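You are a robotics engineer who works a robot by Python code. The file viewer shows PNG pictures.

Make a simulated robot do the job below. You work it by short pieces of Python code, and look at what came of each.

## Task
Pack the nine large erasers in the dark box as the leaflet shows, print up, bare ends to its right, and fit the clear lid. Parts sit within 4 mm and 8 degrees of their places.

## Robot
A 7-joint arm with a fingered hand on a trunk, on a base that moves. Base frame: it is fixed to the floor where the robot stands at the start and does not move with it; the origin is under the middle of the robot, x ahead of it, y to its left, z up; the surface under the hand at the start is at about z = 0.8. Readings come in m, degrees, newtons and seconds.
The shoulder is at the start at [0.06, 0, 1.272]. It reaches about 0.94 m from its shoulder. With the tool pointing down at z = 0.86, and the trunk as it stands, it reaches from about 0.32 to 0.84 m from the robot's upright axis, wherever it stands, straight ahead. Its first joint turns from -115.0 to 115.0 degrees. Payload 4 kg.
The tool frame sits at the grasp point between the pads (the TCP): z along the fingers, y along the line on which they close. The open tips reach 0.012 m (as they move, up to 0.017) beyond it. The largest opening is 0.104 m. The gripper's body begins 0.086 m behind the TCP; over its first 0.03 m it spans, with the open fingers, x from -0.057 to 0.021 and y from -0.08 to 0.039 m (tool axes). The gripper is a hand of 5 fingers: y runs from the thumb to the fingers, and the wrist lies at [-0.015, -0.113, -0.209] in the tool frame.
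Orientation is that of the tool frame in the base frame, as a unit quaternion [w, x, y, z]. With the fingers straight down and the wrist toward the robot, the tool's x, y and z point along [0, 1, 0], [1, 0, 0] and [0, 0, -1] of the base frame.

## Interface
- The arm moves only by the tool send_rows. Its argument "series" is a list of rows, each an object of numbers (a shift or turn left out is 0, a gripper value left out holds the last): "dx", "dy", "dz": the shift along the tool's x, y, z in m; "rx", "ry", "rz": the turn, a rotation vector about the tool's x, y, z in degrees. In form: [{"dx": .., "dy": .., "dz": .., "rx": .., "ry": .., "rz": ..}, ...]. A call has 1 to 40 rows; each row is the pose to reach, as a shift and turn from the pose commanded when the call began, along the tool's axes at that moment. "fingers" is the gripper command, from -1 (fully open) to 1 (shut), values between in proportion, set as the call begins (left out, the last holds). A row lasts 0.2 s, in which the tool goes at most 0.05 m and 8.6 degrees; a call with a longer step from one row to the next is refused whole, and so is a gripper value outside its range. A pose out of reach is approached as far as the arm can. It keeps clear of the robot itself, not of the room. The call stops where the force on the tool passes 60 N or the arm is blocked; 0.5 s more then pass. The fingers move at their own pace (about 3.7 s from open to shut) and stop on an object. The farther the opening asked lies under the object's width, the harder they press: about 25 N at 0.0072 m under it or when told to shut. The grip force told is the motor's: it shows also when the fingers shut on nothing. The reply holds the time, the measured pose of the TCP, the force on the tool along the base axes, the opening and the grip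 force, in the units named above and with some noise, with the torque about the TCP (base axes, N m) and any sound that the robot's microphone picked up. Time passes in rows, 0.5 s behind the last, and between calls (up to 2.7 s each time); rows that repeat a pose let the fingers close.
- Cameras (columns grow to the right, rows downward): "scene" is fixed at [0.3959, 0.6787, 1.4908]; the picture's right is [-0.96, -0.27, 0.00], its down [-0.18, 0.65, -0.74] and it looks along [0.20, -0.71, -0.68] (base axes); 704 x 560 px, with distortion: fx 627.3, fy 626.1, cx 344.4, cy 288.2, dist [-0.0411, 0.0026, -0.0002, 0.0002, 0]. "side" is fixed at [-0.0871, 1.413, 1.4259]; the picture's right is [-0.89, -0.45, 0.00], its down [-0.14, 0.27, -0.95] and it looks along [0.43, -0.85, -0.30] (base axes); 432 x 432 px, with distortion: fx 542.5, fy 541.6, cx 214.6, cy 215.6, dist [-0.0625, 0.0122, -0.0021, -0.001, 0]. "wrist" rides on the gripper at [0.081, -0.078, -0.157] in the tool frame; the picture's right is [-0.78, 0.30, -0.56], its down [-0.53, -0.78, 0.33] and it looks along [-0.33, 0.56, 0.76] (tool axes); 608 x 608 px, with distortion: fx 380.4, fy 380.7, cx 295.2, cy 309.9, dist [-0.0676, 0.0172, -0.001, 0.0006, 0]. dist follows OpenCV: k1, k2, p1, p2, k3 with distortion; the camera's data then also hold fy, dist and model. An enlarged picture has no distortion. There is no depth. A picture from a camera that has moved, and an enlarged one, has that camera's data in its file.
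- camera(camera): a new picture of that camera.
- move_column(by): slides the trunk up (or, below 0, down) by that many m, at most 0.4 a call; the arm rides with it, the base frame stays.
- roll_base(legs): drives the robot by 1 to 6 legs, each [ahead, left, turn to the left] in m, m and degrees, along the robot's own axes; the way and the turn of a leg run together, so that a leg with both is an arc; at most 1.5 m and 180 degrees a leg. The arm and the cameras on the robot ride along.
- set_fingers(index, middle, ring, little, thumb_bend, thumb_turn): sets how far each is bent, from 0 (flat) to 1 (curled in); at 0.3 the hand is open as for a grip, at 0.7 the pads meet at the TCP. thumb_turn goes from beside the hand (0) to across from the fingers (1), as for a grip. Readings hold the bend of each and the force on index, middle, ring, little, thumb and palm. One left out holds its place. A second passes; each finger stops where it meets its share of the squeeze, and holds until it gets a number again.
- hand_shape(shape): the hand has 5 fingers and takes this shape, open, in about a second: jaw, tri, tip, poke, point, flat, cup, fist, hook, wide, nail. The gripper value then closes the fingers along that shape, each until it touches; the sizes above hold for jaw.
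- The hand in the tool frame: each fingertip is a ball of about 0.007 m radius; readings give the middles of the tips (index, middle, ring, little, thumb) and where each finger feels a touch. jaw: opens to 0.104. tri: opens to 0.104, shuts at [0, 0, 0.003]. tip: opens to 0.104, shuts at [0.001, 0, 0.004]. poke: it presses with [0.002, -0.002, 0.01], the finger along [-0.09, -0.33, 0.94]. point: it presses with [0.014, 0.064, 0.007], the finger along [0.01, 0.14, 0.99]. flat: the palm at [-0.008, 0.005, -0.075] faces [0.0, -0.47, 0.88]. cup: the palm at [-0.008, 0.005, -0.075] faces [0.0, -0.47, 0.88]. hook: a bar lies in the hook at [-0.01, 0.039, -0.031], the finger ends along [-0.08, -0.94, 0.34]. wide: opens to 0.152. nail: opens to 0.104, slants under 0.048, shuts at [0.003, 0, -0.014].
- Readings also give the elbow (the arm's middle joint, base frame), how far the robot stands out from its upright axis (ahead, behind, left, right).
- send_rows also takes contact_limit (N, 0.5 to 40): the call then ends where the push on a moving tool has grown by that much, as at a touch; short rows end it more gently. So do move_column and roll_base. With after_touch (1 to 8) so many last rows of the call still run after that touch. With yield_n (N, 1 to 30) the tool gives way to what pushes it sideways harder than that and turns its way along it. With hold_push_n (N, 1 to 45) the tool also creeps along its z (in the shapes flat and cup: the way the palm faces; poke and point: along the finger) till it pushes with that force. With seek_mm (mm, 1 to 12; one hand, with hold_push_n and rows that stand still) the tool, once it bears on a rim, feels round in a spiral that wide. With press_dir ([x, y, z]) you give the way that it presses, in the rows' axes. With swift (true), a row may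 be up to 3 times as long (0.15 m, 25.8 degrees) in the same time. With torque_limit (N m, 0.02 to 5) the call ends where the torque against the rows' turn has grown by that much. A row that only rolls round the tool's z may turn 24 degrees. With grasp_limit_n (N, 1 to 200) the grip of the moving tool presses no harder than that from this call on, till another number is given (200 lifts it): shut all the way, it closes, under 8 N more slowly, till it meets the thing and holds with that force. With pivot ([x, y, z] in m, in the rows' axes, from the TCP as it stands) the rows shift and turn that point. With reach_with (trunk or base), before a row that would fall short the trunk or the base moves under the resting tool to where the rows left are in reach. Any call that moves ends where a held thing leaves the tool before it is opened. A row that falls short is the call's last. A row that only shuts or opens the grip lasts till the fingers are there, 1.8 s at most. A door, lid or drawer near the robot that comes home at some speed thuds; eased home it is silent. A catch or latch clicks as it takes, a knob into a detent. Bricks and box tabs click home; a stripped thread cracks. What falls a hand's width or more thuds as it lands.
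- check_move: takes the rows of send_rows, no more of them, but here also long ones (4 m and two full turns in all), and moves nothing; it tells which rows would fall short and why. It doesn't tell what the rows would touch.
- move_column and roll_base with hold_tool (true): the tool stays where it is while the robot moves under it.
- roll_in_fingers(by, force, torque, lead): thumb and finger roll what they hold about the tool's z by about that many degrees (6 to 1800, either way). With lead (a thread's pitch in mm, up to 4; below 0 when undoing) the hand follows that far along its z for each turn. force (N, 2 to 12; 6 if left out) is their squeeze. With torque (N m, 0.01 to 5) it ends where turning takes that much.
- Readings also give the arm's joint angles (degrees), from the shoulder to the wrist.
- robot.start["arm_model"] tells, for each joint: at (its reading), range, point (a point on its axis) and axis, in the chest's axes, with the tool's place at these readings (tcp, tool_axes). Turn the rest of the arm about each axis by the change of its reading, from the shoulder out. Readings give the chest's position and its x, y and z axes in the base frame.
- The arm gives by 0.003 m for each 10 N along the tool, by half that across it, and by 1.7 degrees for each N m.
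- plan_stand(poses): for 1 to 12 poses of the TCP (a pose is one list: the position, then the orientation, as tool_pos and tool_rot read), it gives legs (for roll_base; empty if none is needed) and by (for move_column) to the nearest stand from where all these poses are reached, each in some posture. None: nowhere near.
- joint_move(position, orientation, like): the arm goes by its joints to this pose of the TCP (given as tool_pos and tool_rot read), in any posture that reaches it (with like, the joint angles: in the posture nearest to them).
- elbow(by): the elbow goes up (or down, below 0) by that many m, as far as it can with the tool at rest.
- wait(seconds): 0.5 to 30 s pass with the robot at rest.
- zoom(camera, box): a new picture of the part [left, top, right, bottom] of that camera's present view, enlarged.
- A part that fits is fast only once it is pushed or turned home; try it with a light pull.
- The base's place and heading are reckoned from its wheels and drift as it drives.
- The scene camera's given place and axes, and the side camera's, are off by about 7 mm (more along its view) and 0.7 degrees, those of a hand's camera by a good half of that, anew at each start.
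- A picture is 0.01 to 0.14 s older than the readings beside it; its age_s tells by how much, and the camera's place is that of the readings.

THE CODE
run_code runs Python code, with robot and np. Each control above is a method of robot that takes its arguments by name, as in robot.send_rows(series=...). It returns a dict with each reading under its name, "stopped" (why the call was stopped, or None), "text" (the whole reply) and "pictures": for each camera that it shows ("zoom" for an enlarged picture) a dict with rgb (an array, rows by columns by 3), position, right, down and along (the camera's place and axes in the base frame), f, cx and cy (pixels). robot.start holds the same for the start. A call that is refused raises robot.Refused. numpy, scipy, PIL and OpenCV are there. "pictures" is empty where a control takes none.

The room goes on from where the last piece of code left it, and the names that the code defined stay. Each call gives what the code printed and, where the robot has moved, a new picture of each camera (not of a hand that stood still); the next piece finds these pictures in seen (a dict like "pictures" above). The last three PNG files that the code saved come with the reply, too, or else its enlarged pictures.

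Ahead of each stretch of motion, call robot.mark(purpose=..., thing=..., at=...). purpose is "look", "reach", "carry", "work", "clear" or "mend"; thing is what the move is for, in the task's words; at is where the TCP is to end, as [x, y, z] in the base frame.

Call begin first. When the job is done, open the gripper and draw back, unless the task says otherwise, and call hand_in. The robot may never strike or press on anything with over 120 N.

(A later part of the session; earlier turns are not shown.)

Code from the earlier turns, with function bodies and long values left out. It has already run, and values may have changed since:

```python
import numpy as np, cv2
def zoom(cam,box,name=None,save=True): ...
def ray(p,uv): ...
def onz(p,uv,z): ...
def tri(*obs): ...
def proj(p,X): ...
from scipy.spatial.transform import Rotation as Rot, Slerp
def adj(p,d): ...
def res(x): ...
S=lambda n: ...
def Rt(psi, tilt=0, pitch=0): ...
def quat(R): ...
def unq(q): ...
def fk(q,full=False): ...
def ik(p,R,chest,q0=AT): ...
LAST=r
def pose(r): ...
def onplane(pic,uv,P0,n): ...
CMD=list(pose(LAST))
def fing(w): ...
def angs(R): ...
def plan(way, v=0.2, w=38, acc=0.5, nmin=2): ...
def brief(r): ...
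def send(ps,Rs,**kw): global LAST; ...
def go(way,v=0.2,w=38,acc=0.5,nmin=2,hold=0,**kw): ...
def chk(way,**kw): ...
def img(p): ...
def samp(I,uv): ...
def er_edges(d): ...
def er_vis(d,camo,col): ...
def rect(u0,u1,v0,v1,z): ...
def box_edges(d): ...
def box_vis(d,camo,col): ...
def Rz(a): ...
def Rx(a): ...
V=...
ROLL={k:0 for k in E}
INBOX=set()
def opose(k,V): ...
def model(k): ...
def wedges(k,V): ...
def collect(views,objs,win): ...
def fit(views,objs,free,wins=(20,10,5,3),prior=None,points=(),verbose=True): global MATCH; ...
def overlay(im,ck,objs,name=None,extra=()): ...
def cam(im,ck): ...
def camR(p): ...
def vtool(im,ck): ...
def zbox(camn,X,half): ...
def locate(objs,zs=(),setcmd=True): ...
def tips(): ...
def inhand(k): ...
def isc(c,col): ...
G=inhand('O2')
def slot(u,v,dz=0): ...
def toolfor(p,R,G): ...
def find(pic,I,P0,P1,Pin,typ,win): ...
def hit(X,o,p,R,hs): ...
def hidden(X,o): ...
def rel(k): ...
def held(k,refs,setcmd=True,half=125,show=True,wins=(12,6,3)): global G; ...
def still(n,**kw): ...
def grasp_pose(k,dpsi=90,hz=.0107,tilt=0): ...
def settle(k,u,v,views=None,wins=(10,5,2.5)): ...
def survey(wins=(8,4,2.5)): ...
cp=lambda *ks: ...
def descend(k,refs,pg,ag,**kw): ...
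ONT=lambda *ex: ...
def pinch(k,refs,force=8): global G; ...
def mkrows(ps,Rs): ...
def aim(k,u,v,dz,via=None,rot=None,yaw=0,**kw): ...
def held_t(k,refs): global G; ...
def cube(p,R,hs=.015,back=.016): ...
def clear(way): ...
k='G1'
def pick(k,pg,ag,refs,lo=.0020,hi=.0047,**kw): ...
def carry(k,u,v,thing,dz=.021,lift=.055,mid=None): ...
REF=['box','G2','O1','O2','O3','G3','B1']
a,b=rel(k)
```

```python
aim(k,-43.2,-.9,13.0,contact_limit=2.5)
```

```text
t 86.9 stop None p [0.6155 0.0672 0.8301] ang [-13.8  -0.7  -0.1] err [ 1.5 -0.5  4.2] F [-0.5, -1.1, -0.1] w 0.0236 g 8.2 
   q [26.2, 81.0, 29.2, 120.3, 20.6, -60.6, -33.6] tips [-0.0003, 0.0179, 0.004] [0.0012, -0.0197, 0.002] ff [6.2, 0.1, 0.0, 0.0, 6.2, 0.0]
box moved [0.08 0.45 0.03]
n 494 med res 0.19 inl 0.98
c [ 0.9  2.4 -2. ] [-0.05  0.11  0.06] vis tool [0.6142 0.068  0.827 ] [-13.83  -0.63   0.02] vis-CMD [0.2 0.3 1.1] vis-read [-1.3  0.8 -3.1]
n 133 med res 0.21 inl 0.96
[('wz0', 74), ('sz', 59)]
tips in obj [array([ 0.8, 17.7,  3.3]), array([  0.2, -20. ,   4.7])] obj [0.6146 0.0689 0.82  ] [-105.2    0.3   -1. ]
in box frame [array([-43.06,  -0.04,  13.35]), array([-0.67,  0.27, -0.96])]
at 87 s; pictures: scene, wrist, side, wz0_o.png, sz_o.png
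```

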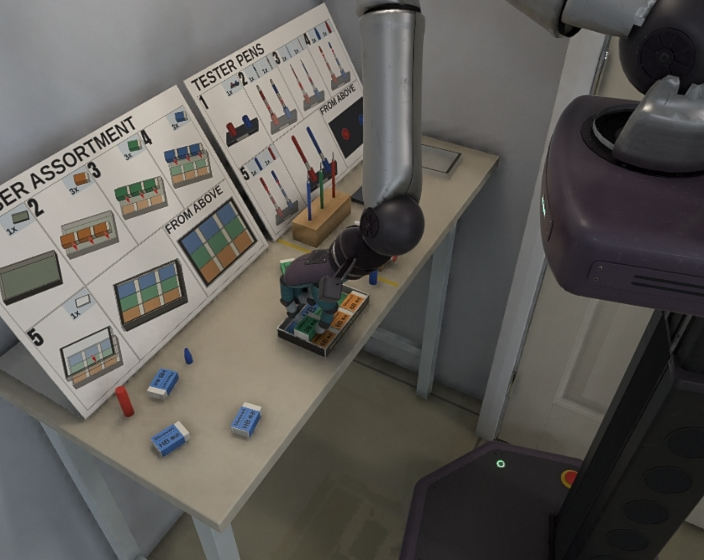

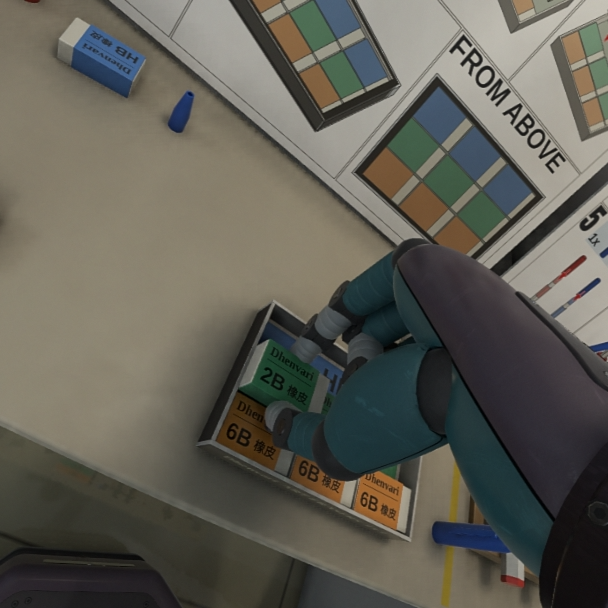

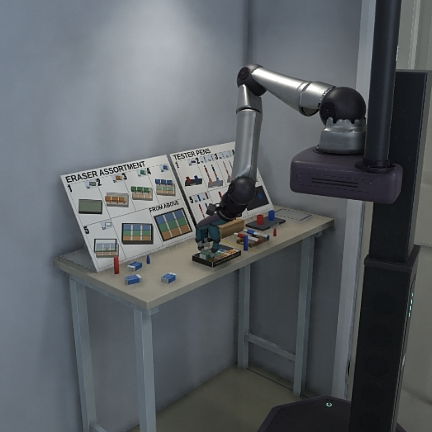

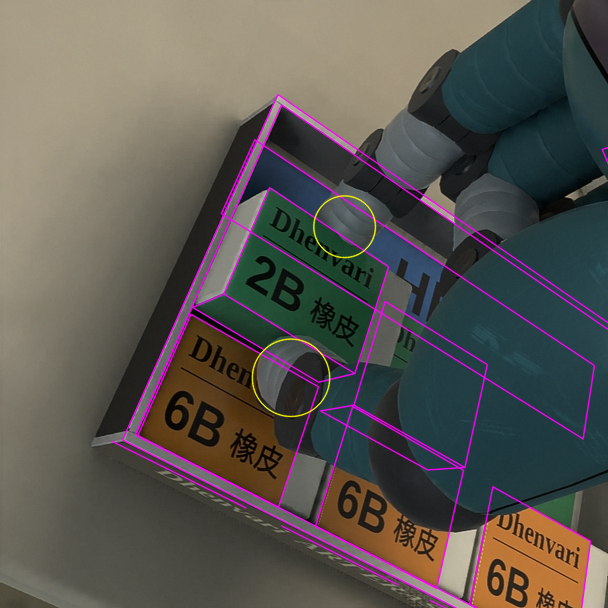

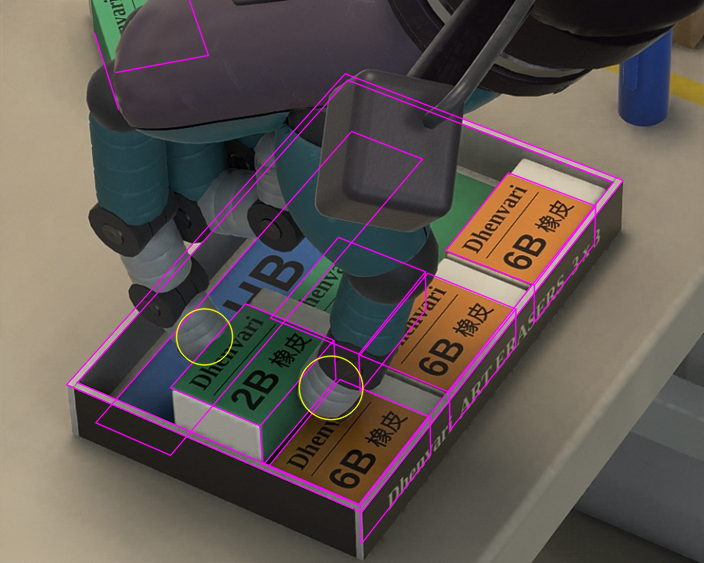

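```python
def ride(b0):
    for j in INBOX:
        da=V['box'][2]-b0[2];V[j]=np.r_[V['box'][:2]+Rz(np.degrees(da))[:2,:2]@(V[j][:2]-b0[:2]),V[j][2]+da]
ride(V['box']-[.00008,.00045,0])
def held(k,refs,setcmd=True,half=125,show=True,wins=(12,6,3)):
    global G
    pb,Rb=opose('box',V);zoom('scene',zbox('scene',pb+[0,0,.015],47),'sz',0);b0=V['box'].copy()
    fit([('sz','scene')],['box'],['box'],wins=(5,2.5),verbose=False);print('box moved',((V['box']-b0)*[1000,1000,57.3]).round(2));ride(b0)
    vs=locate(refs,[(CMD[0]+CMD[1]@G[0],half)],setcmd=setcmd)
    p,R=vtool('wcur','c');V[k]=np.r_[p+R@G[0],Rot.from_matrix(R@G[1]).as_rotvec()]
    fit(vs[1:]+[('sz','scene')],[k],[k],wins=wins);print([(m[0],len(m[3])) for m in MATCH]);G=inhand(k);print('in box frame',[a.round(2) for a in rel(k)])
    if show:overlay('wz0','c',[k]+refs,extra=tips());overlay('sz','scene',[k]+refs,extra=tips())
aim(k,-43.1,-1.0,13.2,rot=False)
def release(k,thing):
    a,b=rel(k);robot.mark(purpose='clear',thing=thing,at=list(map(float,CMD[0]+[0,0,.04])))
    still(2,fingers=fing(.036))
    pb,Rb=opose('box',V);zoom('scene',zbox('scene',pb+[0,0,.015],47),'sz',0);b0=V['box'].copy()
    fit([('sz','scene')],['box'],['box'],wins=(5,2.5),verbose=False);print('box moved',((V['box']-b0)*[1000,1000,57.3]).round(2));ride(b0)
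    p,R=slot(a[0]/1000,a[1]/1000);vs=locate(REF,[(p,125)]);V[k]=np.r_[p,Rot.from_matrix(R).as_rotvec()]
    fit(vs[1:]+[('sz','scene')],[k],[k],wins=(6,3));print('landed',[a.round(2) for a in rel(k)]);overlay('wz0','c',[k]);overlay('sz','scene',[k])
    a,b=rel(k)
    if abs(a[2])<.8 and max(abs(b[1:]))<2:V[k]=np.r_[V[k][:2],V['box'][2]+np.radians(b[0])];ROLL[k]=0;INBOX.add(k)
a,b=rel(k)
if -1.25<a[1]<-.2 and abs(a[0]+43.1)<.8:release(k,'green eraser')
```

```text
t 87.6 stop None p [0.6141 0.0686 0.8281] ang [-13.8  -0.7  -0.1] err [0.8 0.3 1.2] F [-0.7, -0.2, -0.1] w 0.0236 g 8.3 
   q [26.0, 81.2, 29.2, 120.2, 20.5, -60.8, -33.6] tips [0.0012, 0.018, 0.0034] [0.0012, -0.0197, 0.002] ff [6.4, 0.0, 0.1, 0.0, 6.4, 0.0]
box moved [0.03 0.3  0.08]
n 481 med res 0.22 inl 0.98
c [ 0.2  2.3 -2.9] [-0.09  0.02 -0.01] vis tool [0.6138 0.0686 0.8256] [-13.85  -0.67  -0.08] vis-CMD [ 0.5  0.3 -1.3] vis-read [-0.3  0.  -2.5]
n 142 med res 0.29 inl 0.96
[('wz0', 78), ('sz', 64)]
tips in obj [array([-0.5, 18.3,  3.3]), array([  0.2, -19.5,   3.8])] obj [0.6137 0.0698 0.8194] [-104.9   -0.    -1.3]
in box frame [array([-43.38,  -1.03,  12.74]), array([-0.41, -0.04, -1.35])]
t 89.2 stop None p [0.6141 0.069  0.8281] ang [-13.8  -0.7  -0.1] err [0.3 0.4 2.5] F [-0.7, 0.5, -0.8] w 0.0355 g 0.0 
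   q [26.0, 81.2, 29.2, 120.2, 20.5, -60.8, -33.6] tips [-0.0001, 0.0252, 0.0035] [0.0004, -0.0258, 0.003] ff [0.0, 0.0, 0.0, 0.1, 0.1, 0.0]
box moved [0.03 0.04 0.05]
n 492 med res 0.26 inl 0.99
c [ 0.2  2.2 -2.9] [-0.08  0.03  0.  ] vis tool [0.6137 0.0689 0.8257] [-13.83  -0.7   -0.06] vis-CMD [-0.   0.3  0. ] vis-read [-0.4 -0.1 -2.4]
n 66 med res 0.08 inl 1.0
landed [array([-42.76,  -0.72,  -0.31]), array([-0.81, -0.91, -0.53])]
at 89 s; pictures: scene, wrist, side, wz0_o.png, sz_o.png
```

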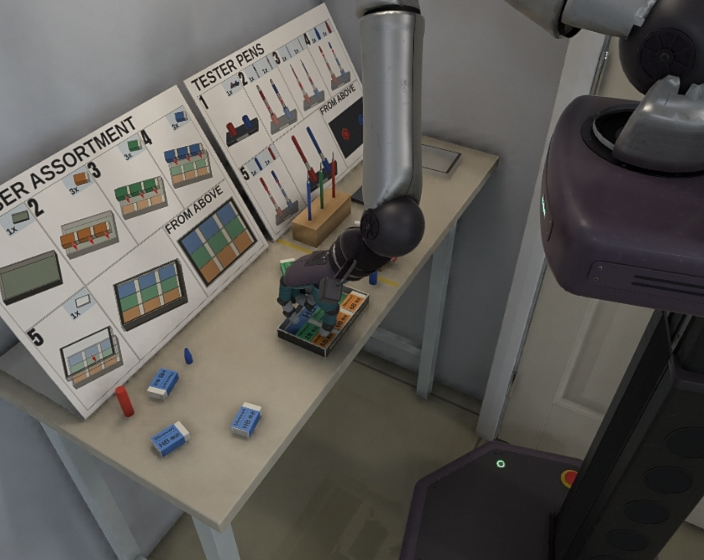

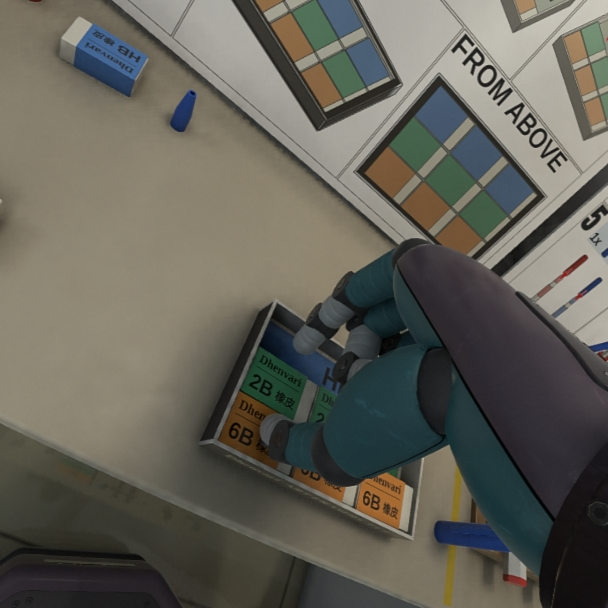

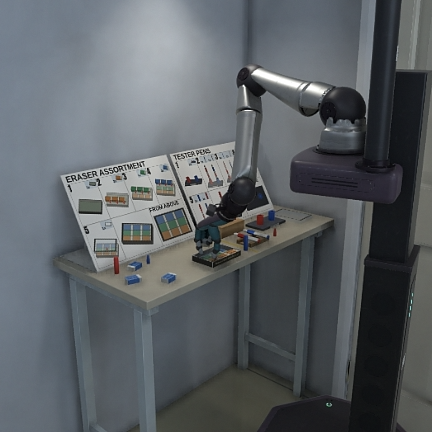

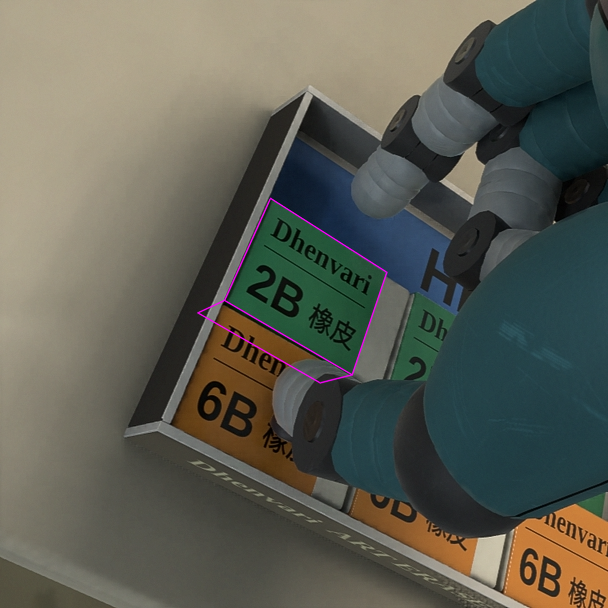

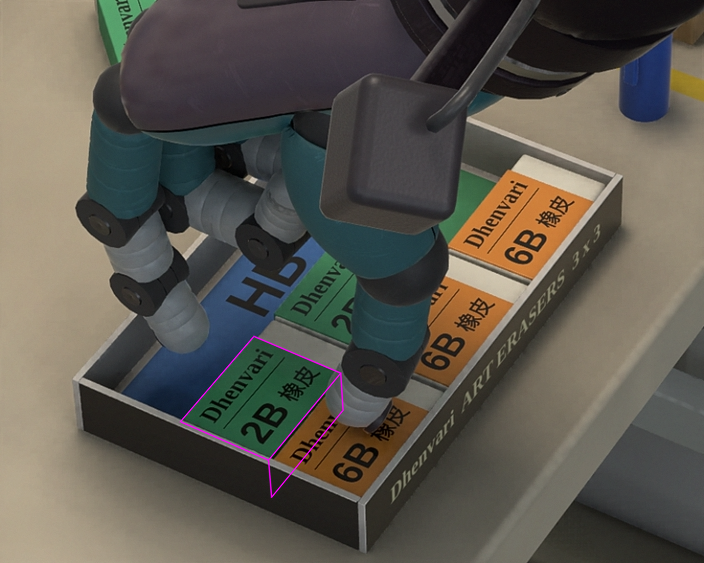

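```python
rf=tri((cam('w2','c2'),(568,59)),(cam('s0','scene'),(307,172)));print(rf,tri((cam('w2','c2'),(517,171)),(cam('s0','scene'),(310,220))))
k='G2';pg,ag=grasp_pose(k,hz=.0118);print('refill tip in tool frame',Rt(*ag).T@(rf[0]-pg))
assert (Rt(*ag).T@(rf[0]-pg))[0]<-.075
robot.mark(purpose='reach',thing='green eraser',at=list(map(float,pg)))
go([(CMD[0]+[0,0,.04],angs(CMD[1])),(pg+[0,0,.06],ag),(pg+[0,0,.02],ag)])
locate(['box']+ONT(),[(opose(k,V)[0],90)])
ok=pick(k,pg,ag,['box']+ONT(),lo=.0028,hi=.005)
```

```text
(array([ 0.6899, -0.1744,  0.9258]), np.float64(0.000463591798860699)) (array([ 0.6804, -0.1516,  0.8445]), np.float64(0.0008032137291865824))
refill tip in tool frame [-0.0961 -0.0585 -0.1134]
t 91.5 stop None p [ 0.691  -0.0623  0.836 ] ang [30.8  0.   0.3] err [ 0.1 -0.4  3.6] F [0.0, 0.1, 0.6] w 0.0357 g 0.0 
   q [56.1, 80.1, 35.6, 98.5, -31.2, -2.8, -50.8] tips [-0.0001, 0.0252, 0.0035] [0.0004, -0.0258, 0.003] ff [0.1, 0.0, 0.0, 0.0, 0.1, 0.0]
n 410 med res 0.14 inl 1.0
c [-1.1  1.2 -1.9] [0.02 0.01 0.15] vis tool [ 0.6904 -0.0637  0.8332] [30.82  0.02  0.22] vis-CMD [-0.5 -1.8  0.8] vis-read [-0.6 -1.4 -2.8]
t 92.7 stop None p [ 0.6921 -0.0597  0.8157] ang [30.6 -0.  -0.3] err [1.2 2.2 3.3] F [-0.1, -0.3, -0.5] w 0.0357 g 0.0 
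   q [55.8, 83.6, 35.2, 96.3, -32.3, -3.9, -51.5] tips [-0.0001, 0.0252, 0.0035] [0.0004, -0.0258, 0.003] ff [0.1, 0.0, 0.1, 0.0, 0.0, 0.1]
n 387 med res 0.11 inl 0.99
c [-1.4  0.2 -2.9] [ 0.   -0.    0.03] vis tool [ 0.692  -0.0613  0.8124] [30.74  0.06 -0.18] vis-CMD [1.1 0.6 0.1] vis-read [-0.1 -1.6 -3.3]
tips in obj [array([ 0.4, 27. ,  4.8]), array([ -0.2, -24. ,   5.1])]
zi 0.004750478080734255
t 94.3 stop None p [ 0.692  -0.0596  0.8156] ang [30.6 -0.  -0.3] err [0.  1.7 3.2] F [-0.3, 0.0, -0.6] w 0.0224 g 7.4 
   q [55.8, 83.6, 35.2, 96.3, -32.2, -3.9, -51.5] tips [0.0001, 0.0196, 0.0037] [-0.0003, -0.0169, 0.0033] ff [7.4, 0.1, 0.0, 0.0, 7.4, 0.1]
[[-0.0004, 0.0134, 0.0043], None, None, None, [0.0004, -0.0116, 0.0027]]
n 269 med res 0.08 inl 1.0
c [-1.2  0.2 -2.8] [-0.02  0.    0.04] vis tool [ 0.692  -0.0612  0.8124] [30.74  0.06 -0.17] vis-CMD [-0.   0.  -0.1] vis-read [-0.  -1.6 -3.2]
n 132 med res 0.21 inl 0.98
tips in obj [array([ 0.4, 18.1,  4.3]), array([  0.5, -18.4,   4. ])] obj [ 0.6931 -0.0602  0.8047] [-58.7   0.   -0.9]
at 94 s; pictures: scene, wrist, side, sz_o.png, wz0_o.png
```

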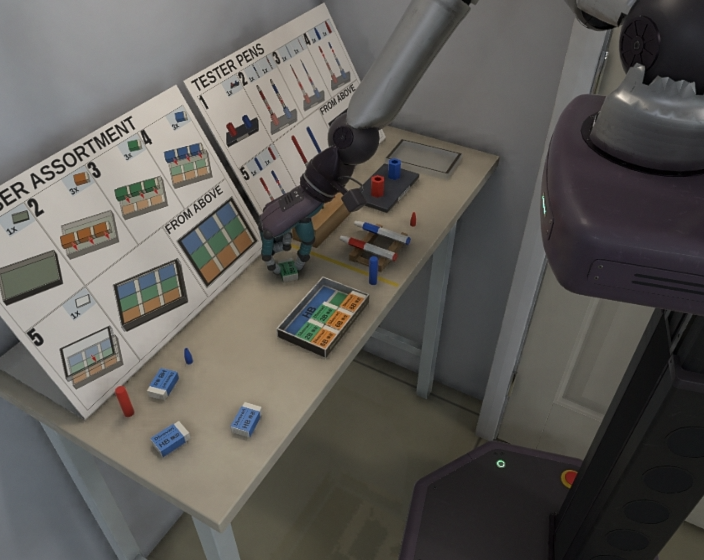

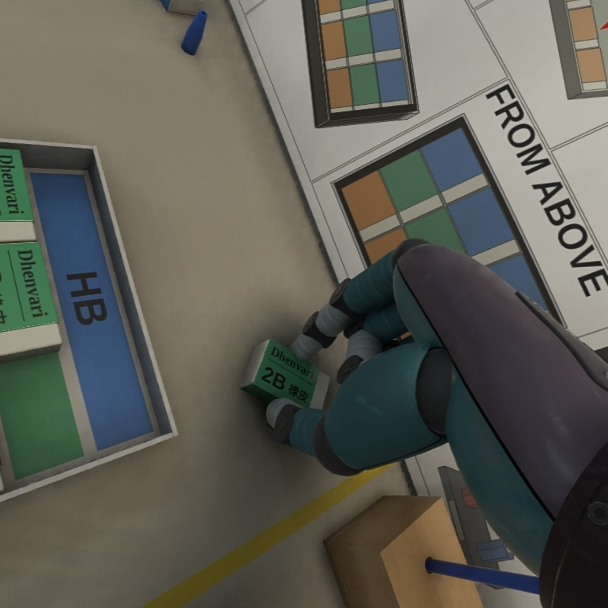

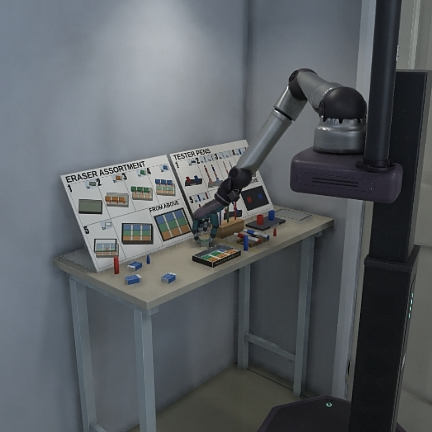

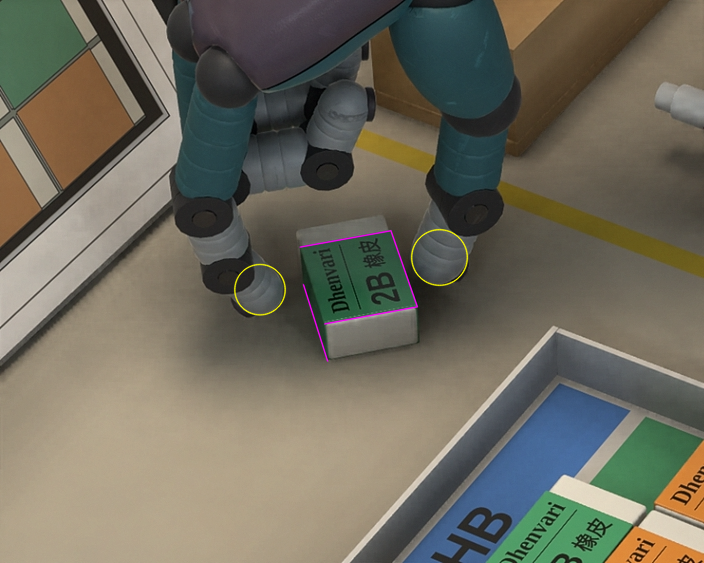

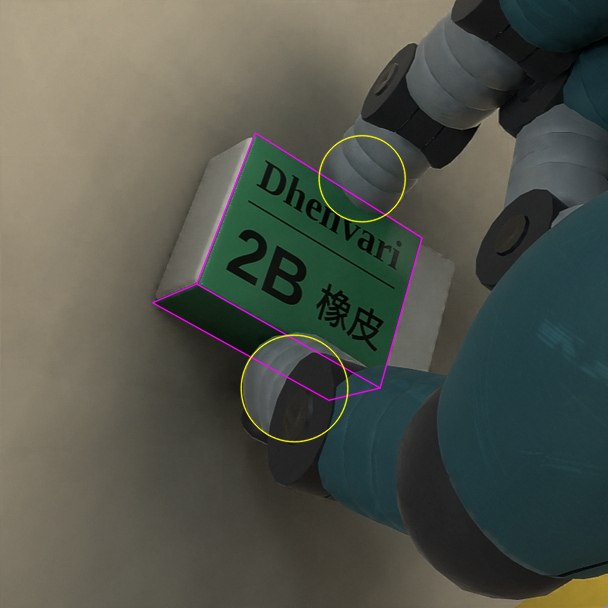

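```python
survey(wins=(4,2.5))
REF=['box','O1','O2','O3','G3','G1','B1']
carry(k,43.1,.2,'green eraser');print(G[0])
aim(k,43.0,-.2,16.6)
```

```text
box moved [ 0.02 -0.05 -0.03]
n 179 med res 0.08 inl 0.99
G1 [-42.98  -1.07] -0.53 [29]
G3 [ 0.07 -0.9 ] 0.55 [41]
O1 [-43.49 -27.72] 0.08 [28]
O2 [ -0.07 -27.54] -0.13 [41]
O3 [ 43.36 -27.17] 0.61 [40]
[ 0.5917 -0.0142  0.8353] [-14.9994   0.0841  -1.0773]
t 97.0 stop None p [ 0.591  -0.0124  0.8355] ang [-14.8   0.2  -1.2] err [-0.7  1.8  0.2] F [-0.4, 0.7, -0.1] w 0.0224 g 8.1 
   q [41.4, 79.6, 25.7, 124.4, 8.8, -58.7, -36.8] tips [0.0001, 0.0196, 0.0037] [-0.0003, -0.0169, 0.0033] ff [7.3, 0.0, 0.0, 0.0, 7.4, 0.0]
box moved [-0.    0.04 -0.02]
n 680 med res 0.23 inl 0.98
c [-0.4  1.4 -2.7] [-0.13 -0.06  0.08] vis tool [ 0.5906 -0.0134  0.833 ] [-14.76   0.25  -1.12] vis-CMD [-1.2  0.7 -2.3] vis-read [-0.4 -1.  -2.5]
n 108 med res 0.26 inl 0.97
[('wz0', 59), ('sz', 49)]
tips in obj [array([ 0.4, 18.2,  4.1]), array([  0.6, -18.3,   3.9])] obj [ 0.5921 -0.0134  0.8255] [-104.5   -0.1    0.2]
in box frame [array([42.63, -1.19, 18.86]), array([ 0.03, -0.09,  0.2 ])]
[0.0004 0.0013 0.0075]
t 97.6 stop None p [ 0.5931 -0.0131  0.8329] ang [-14.7   0.3  -1.1] err [1.7 1.  2.2] F [-0.4, -0.6, 0.6] w 0.0224 g 7.8 
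   q [41.4, 79.9, 25.6, 124.1, 8.6, -58.5, -36.8] tips [0.0001, 0.0196, 0.0037] [-0.0003, -0.0169, 0.0033] ff [7.5, 0.0, 0.0, 0.0, 7.4, 0.0]
box moved [-0. -0. -0.]
n 689 med res 0.21 inl 0.99
c [-1.6  1.9 -3.2] [-0.14 -0.    0.05] vis tool [ 0.5912 -0.0137  0.8313] [-14.75   0.37  -1.11] vis-CMD [-0.2  0.4  0.6] vis-read [-1.9 -0.6 -1.6]
n 108 med res 0.19 inl 0.98
[('wz0', 60), ('sz', 48)]
tips in obj [array([ 0.5, 18.2,  4.1]), array([  0.7, -18.3,   3.8])] obj [ 0.5927 -0.0136  0.8238] [-104.5   -0.1    0.1]
in box frame [array([42.68, -0.57, 17.18]), array([ 0.05, -0.09,  0.11])]
at 98 s; pictures: scene, wrist, side, sb_o.png, wz0_o.png, sz_o.png
```

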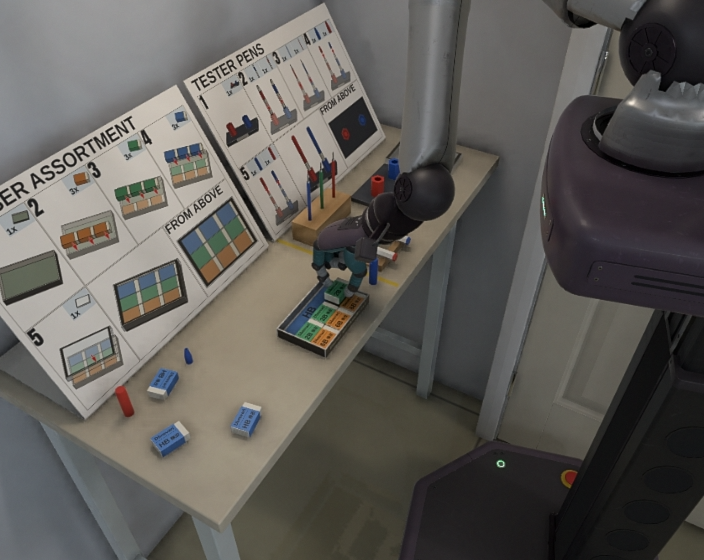

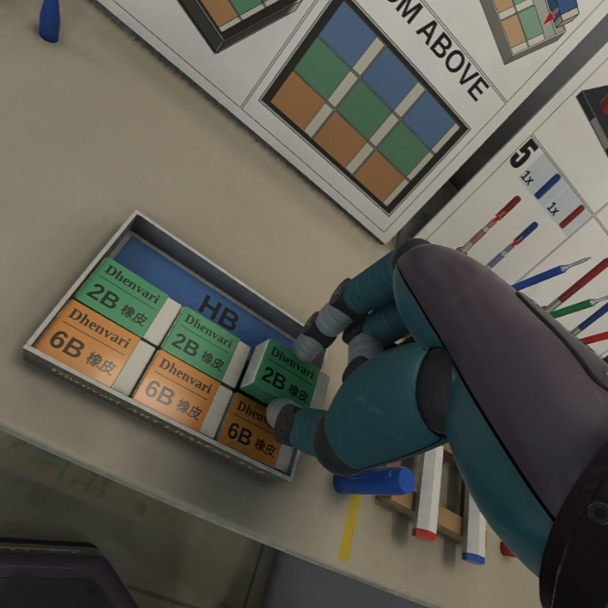

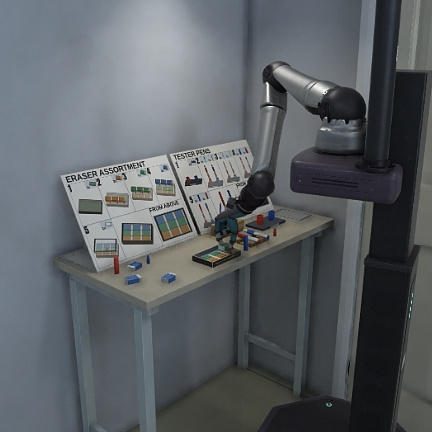

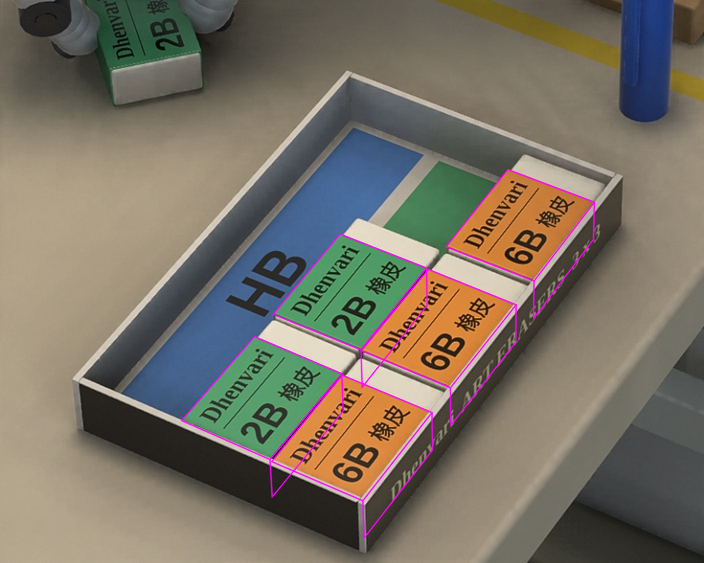

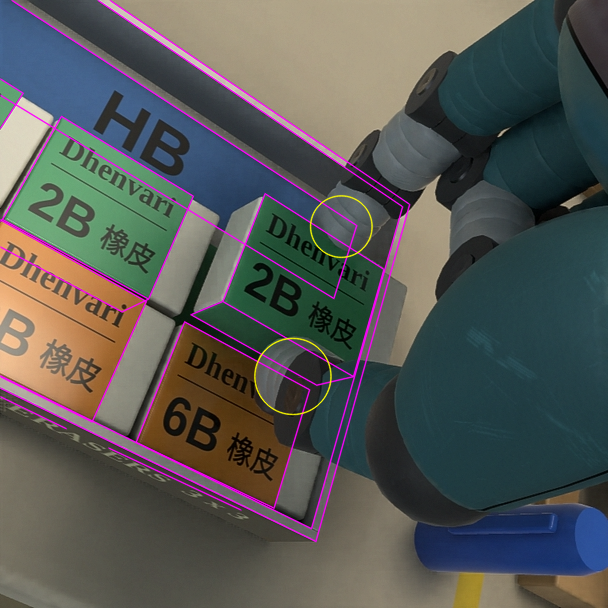

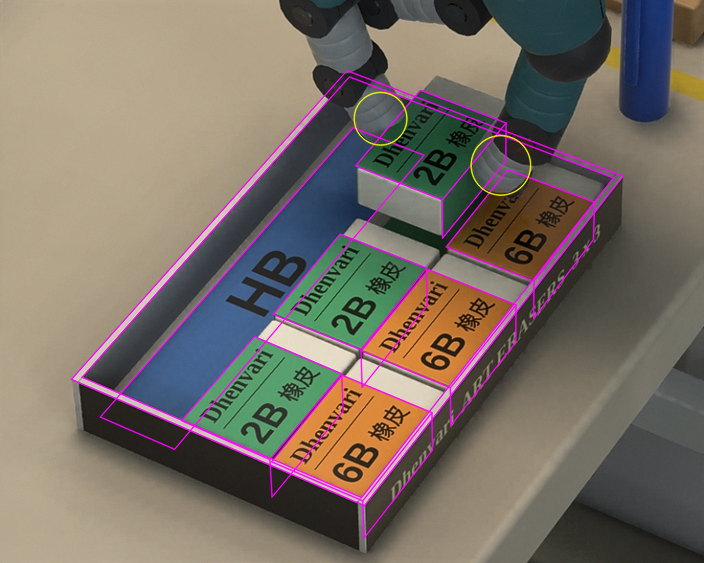

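```python
aim(k,43.1,-.5,11.8,contact_limit=2.5)
a,b=rel(k)
if -1.2<a[1]<-.2 and abs(a[0]-43.1)<.9 and a[2]<13.3:release(k,'green eraser')
```

```text
t 98.5 stop None p [ 0.5915 -0.0133  0.83  ] ang [-14.7   0.2  -1.2] err [0.3 0.8 4.1] F [-0.4, -0.7, -0.6] w 0.0228 g 8.2 
   q [41.4, 80.6, 25.3, 123.6, 8.1, -58.6, -36.7] tips [0.0001, 0.0196, 0.0037] [0.0008, -0.0173, 0.0027] ff [7.2, 0.0, 0.0, 0.0, 7.2, 0.1]
box moved [-0.   -0.01 -0.  ]
n 681 med res 0.22 inl 0.99
c [-1.5  1.8 -3.6] [-0.15 -0.03  0.03] vis tool [ 0.5909 -0.0145  0.827 ] [-14.72   0.27  -1.06] vis-CMD [-0.3 -0.4  1.1] vis-read [-0.6 -1.2 -3. ]
n 126 med res 0.25 inl 0.96
[('wz0', 70), ('sz', 56)]
tips in obj [array([ 0.5, 18.3,  4.1]), array([ -0.2, -18.6,   4.3])] obj [ 0.5923 -0.0143  0.8196] [-104.7    0.    -0.2]
in box frame [array([43.4 , -0.78, 12.95]), array([-0.18,  0.02, -0.21])]
t 100.1 stop None p [ 0.5916 -0.0135  0.8301] ang [-14.8   0.1  -1.1] err [0.7 1.  3.1] F [0.2, 0.5, 0.3] w 0.0383 g 0.0 
   q [41.4, 80.5, 25.3, 123.6, 8.1, -58.6, -36.7] tips [0.0006, 0.0252, 0.0039] [-0.0001, -0.026, 0.0028] ff [0.0, 0.0, 0.0, 0.0, 0.0, 0.1]
box moved [-0.   -0.   -0.01]
n 723 med res 0.21 inl 1.0
c [-1.5  1.9 -3.6] [-0.19 -0.    0.  ] vis tool [ 0.591  -0.0147  0.8271] [-14.75   0.33  -1.08] vis-CMD [ 0.1 -0.2  0.1] vis-read [-0.6 -1.2 -3. ]
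n 90 med res 0.1 inl 1.0
landed [array([43.7 , -0.44, -0.04]), array([-0.42, -0.03, -0.14])]
at 100 s; pictures: scene, wrist, side, wz0_o.png, sz_o.png
```

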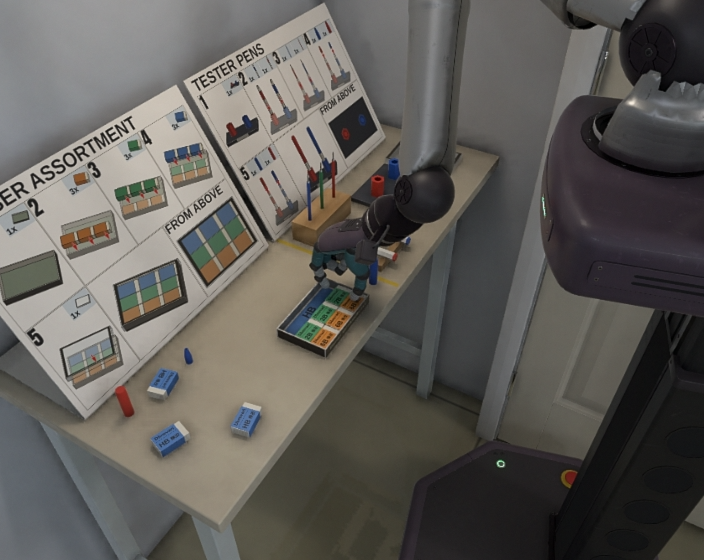

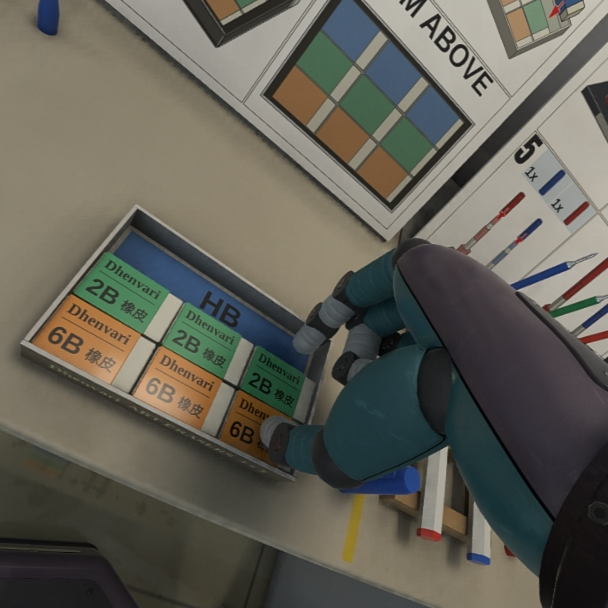

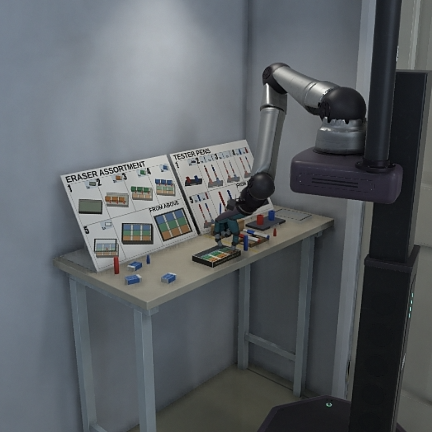

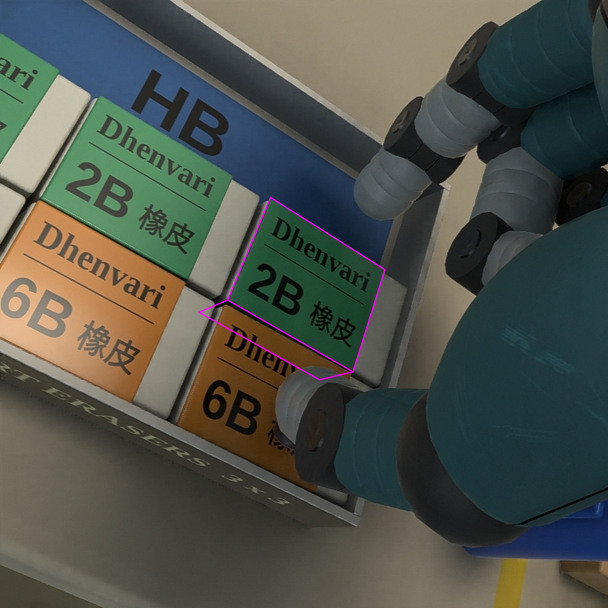

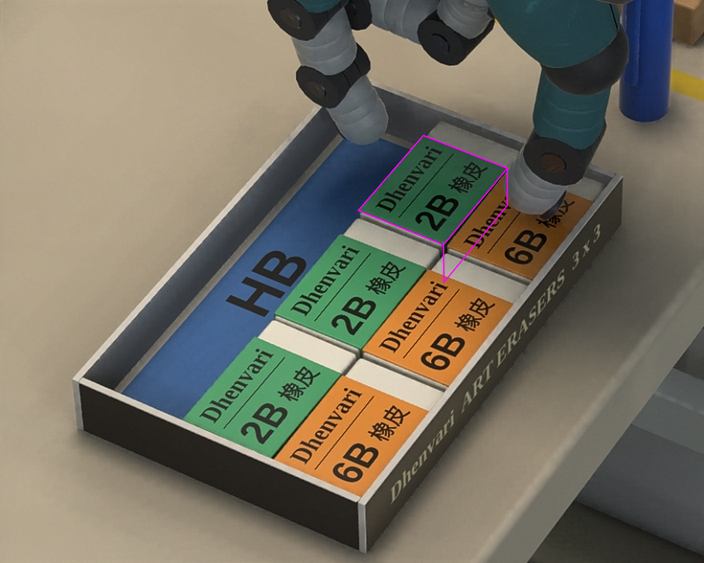

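```python
bt=tri((cam('w2a','c2'),(388,33)),(cam('e1_w','c0'),(386,223)));print('blue tip top',bt)
rc=tri((cam('s0','scene'),(120,389)),(cam('w0','c0'),(46,52)));print('red cap top',rc)
p,R=vtool('w2c','c2')
for n,a,b in(('iDIP',(343,75),(254,133)),('tDIP',(208,528),(352,366)),('iPIP',(408,10),(292,50))):
    X,e=tri((cam('w2c','c2'),a),(cam('s2a','scene'),b));print(n,R.T@(X-p),e)
k='B1';pg,ag=grasp_pose(k,dpsi=-180,hz=.0108);print(pg,ag,Rt(*ag).T@(bt[0]-pg),Rt(*ag).T@(rc[0]-pg))
ps_,_=slot(0,.027,.01)
way=[(CMD[0]+[0,0,.06],angs(CMD[1])),(pg+[0,0,.09],ag),(pg+[0,0,.03],ag)]
chk(way+[(pg,ag)]);clear(way+[(pg,ag)])
chk(way+[(pg,ag),(pg+[0,0,.08],ag),(ps_+[0,0,.06],(75,0)),(ps_,(75,0))])
```

```text
blue tip top (array([0.7693, 0.1614, 0.8241]), np.float64(9.397039443792851e-05))
red cap top (array([0.8073, 0.2662, 0.8487]), np.float64(0.0004790722606486157))
iDIP [ 0.0087  0.0417 -0.0126] 4.137337371333028e-06
tDIP [ 0.0092 -0.0434 -0.0184] 0.00039438028744102427
iPIP [ 0.0155  0.0389 -0.0398] 0.00034516098376859535
[0.7825 0.2135 0.8114] (np.float64(-90.73248668721345), 0) [-0.0126  0.0523 -0.0128] [ 0.0241 -0.053  -0.0373]
15 every row is in reach
fingertips at the last pose, as now bent (base frame): [[0.784, 0.186, 0.811], [0.775, 0.215, 0.862], [0.759, 0.217, 0.871], [0.747, 0.22, 0.877], [0.784, 0.237, 0.812]]
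cam-leaflet, wrist-leaflet, cam-table [0.061 0.134 0.166]
38 every row is in reach
fingertips at the last pose, as now bent (base frame): [[0.638, 0.045, 0.816], [0.639, 0.015, 0.867], [0.654, 0.008, 0.876], [0.665, 0.003, 0.882], [0.625, -0.004, 0.816]]
at 100 s; pictures: scene, wrist, side
```

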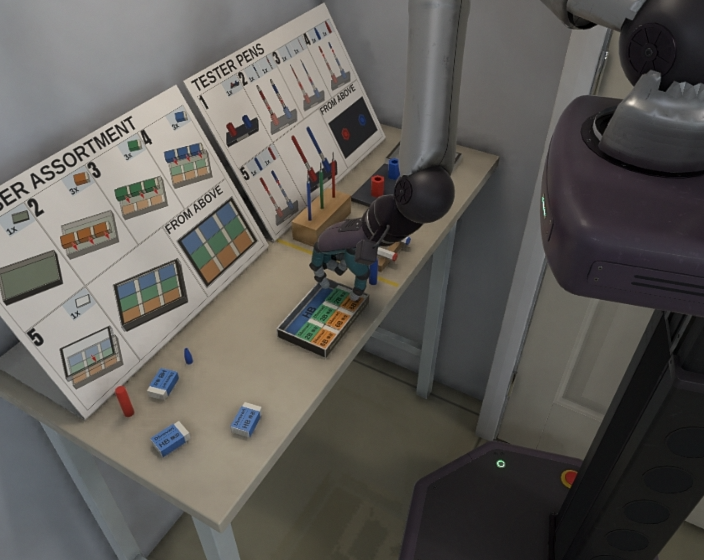

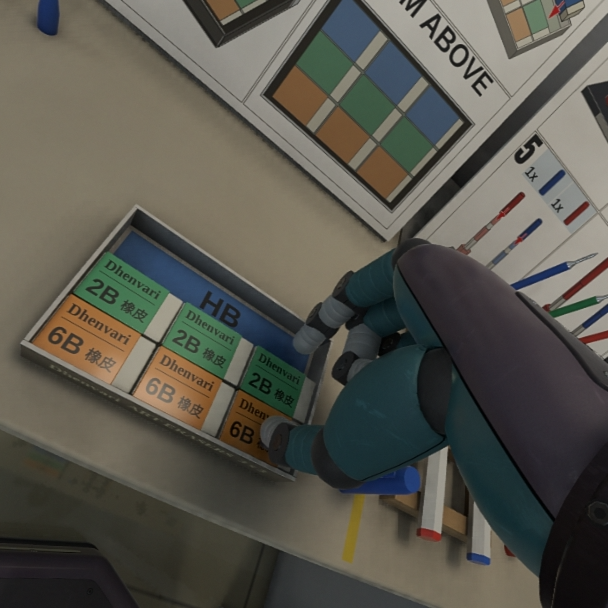

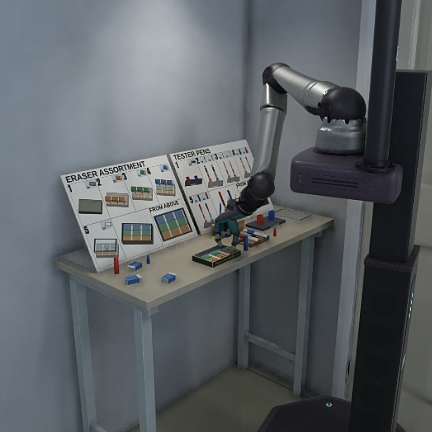

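```python
robot.mark(purpose='reach',thing='blue eraser',at=list(map(float,pg)))
pg=pg+[.0007,0,0]
go(way,v=.22,fingers=fing(.054))
locate(ONT(),[(opose(k,V)[0],90)])
descend(k,ONT(),pg,ag)
```

```text
t 103.4 stop None p [0.7836 0.2109 0.8436] ang [-90.9  -0.1  -0.1] err [ 1.1 -2.6  2.2] F [0.3, -0.8, -0.3] w 0.0532 g 0.0 
   q [-6.7, 97.2, 56.7, 49.5, 86.7, -91.5, -30.1] tips [0.0004, 0.0335, 0.0035] [0.0008, -0.0344, 0.0028] ff [0.0, 0.1, 0.0, 0.0, 0.0, 0.0]
n 227 med res 0.13 inl 1.0
c [ 3.3  1.6 -2.4] [-0.01  0.   -0.02] vis tool [0.7846 0.2135 0.8419] [-90.91  -0.09   0.02] vis-CMD [2.  0.  0.6] vis-read [ 1.   2.6 -1.7]
t 105.6 stop None p [0.784  0.2121 0.8149] ang [-90.9  -0.2   0. ] err [ 0.8 -1.4  3.5] F [-0.2, 0.5, -0.1] w 0.0532 g 0.1 
   q [-8.5, 100.6, 55.8, 45.4, 86.0, -89.4, -30.8] tips [0.0004, 0.0335, 0.0035] [0.0008, -0.0344, 0.0028] ff [0.0, 0.0, 0.1, 0.1, 0.0, 0.1]
n 239 med res 0.15 inl 1.0
c [ 3.   1.9 -2.2] [ 0.01  0.01 -0.01] vis tool [0.784  0.2145 0.812 ] [-90.86  -0.22  -0.02] vis-CMD [0.7 1.  0.7] vis-read [-0.   2.4 -2.9]
tips in obj [array([-33. ,  -1.6,   4.3]), array([34.9, -2.1,  5. ])]
at 106 s; pictures: scene, wrist, side, wz0_o.png, sz_o.png
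```

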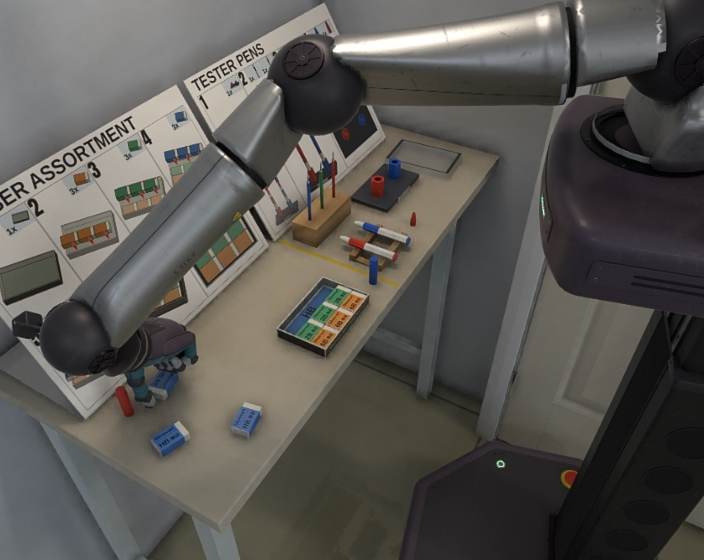

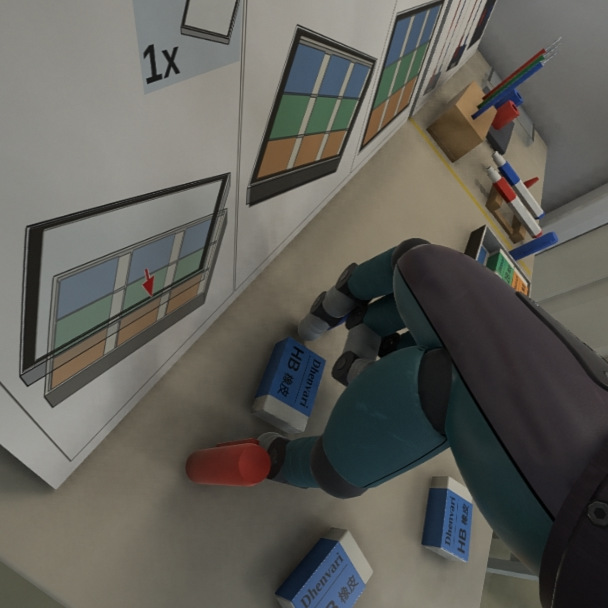

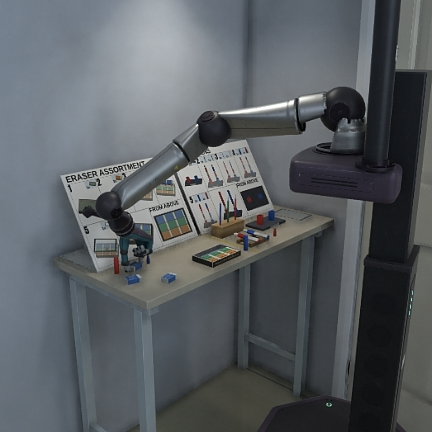

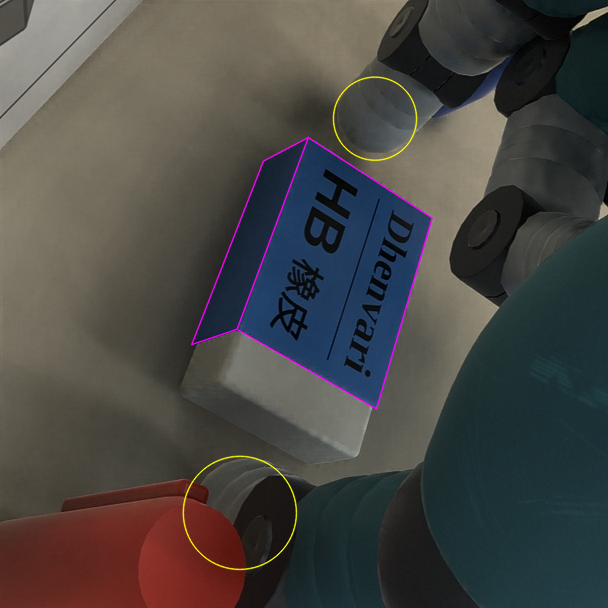

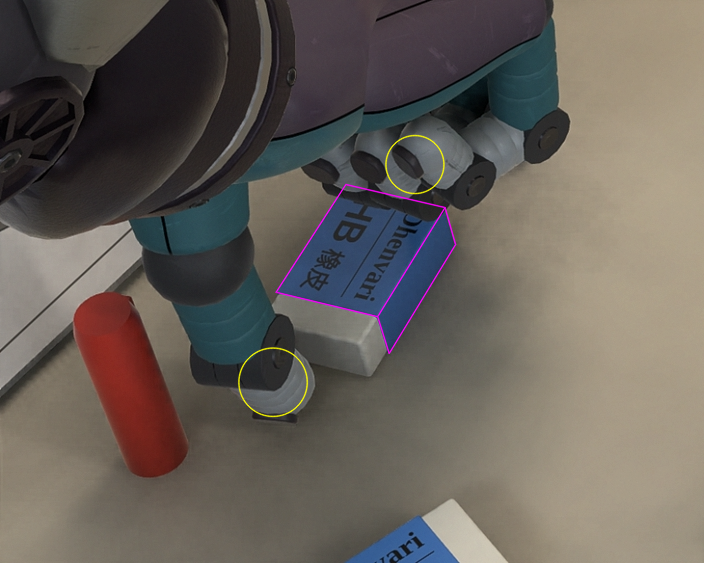

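```python
pinch(k,ONT(k));survey(wins=(4,2.5))
pq,aq=toolfor(*slot(0,.0267,.024),G);print(pq,aq)
way=[(CMD[0]+[0,0,.06],angs(CMD[1])),(CMD[0]+[-.02,-.015,.085],(-78,0)),(pq+[0,0,.035],(aq[0]-3,0)),(pq,aq)];chk(way);clear(way)
robot.mark(purpose='carry',thing='blue eraser',at=list(map(float,pq-[0,0,.024])))
go(way,w=40);print(LAST['elbow'])
REF=['box','O1','O2','O3','G3','G1','G2','B2','B3'];STRIPES=''
held(k,REF)
```

```text
t 107.4 stop None p [0.7839 0.2119 0.8149] ang [-90.9  -0.1  -0.1] err [-0.1 -2.6  2.9] F [-0.2, 0.2, 0.2] w 0.0382 g 7.9 
   q [-8.5, 100.6, 55.8, 45.4, 86.0, -89.4, -30.8] tips [-0.0005, 0.025, 0.0035] [0.0004, -0.0268, 0.0032] ff [7.0, 0.0, 0.1, 0.1, 7.0, 0.1]
[[-0.0004, 0.0211, 0.0041], None, None, None, [-0.0004, -0.0214, 0.0026]]
n 67 med res 0.08 inl 1.0
c [ 2.8  1.7 -2.1] [-0.   -0.01 -0.02] vis tool [0.7837 0.2142 0.8121] [-90.87  -0.22  -0.04] vis-CMD [-0.3 -0.3  0.1] vis-read [-0.2  2.3 -2.8]
n 216 med res 0.2 inl 0.92
tips in obj [array([-25.1,  -0.7,   4.1]), array([26.7, -1.4,  4.3])] obj [0.7827 0.2143 0.8045] [88.9 -0.1 -0.3]
box moved [ 0.01 -0.03  0.03]
n 219 med res 0.1 inl 1.0
G1 [-42.99  -1.03] -0.47 [29]
G2 [43.63 -0.56] -0.56 [40]
G3 [ 0.06 -0.87] 0.51 [41]
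O1 [-43.5  -27.71] 0.08 [28]
O2 [ -0.08 -27.53] -0.12 [41]
O3 [ 43.36 -27.27] 0.41 [40]
[0.6287 0.0212 0.8382] [75.7227  0.0736 -0.1852]
26 every row is in reach
fingertips at the last pose, as now bent (base frame): [[0.635, 0.044, 0.837], [0.637, 0.013, 0.896], [0.652, 0.007, 0.904], [0.662, 0.004, 0.909], [0.622, -0.006, 0.837]]
cam-leaflet, wrist-leaflet, cam-table [0.067 0.14  0.179]
t 113.7 stop None p [0.6281 0.0205 0.8418] ang [75.9 -0.3 -0.4] err [-0.6 -0.7  3.6] F [-0.2, 0.1, -0.9] w 0.0382 g 8.0 
   q [54.2, 82.3, 40.5, 99.3, -19.7, 22.0, -96.8] tips [-0.0005, 0.025, 0.0035] [0.0004, -0.0268, 0.0032] ff [7.0, 0.0, 0.0, 0.1, 7.0, 0.1]
[0.4433, -0.2406, 1.3165]
box moved [-0.02  0.02 -0.02]
n 724 med res 0.32 inl 0.99
c [-2.5 -1.4 -1.9] [0.01 0.04 0.09] vis tool [0.628  0.0197 0.8385] [75.82 -0.34 -0.33] vis-CMD [-0.7 -1.5  0.3] vis-read [-0.1 -0.8 -3.3]
n 120 med res 0.21 inl 0.96
[('wz0', 77), ('sz', 43)]
tips in obj [array([-25.1,  -0.8,   4.2]), array([26.7, -2. ,  4. ])] obj [0.6293 0.0193 0.831 ] [-103.7   -0.2   -1.5]
in box frame [array([ 1.62, 26.64, 24.36]), array([ 0.75, -0.24, -1.54])]
at 114 s; pictures: scene, wrist, side, sb_o.png, wz0_o.png, sz_o.png
```

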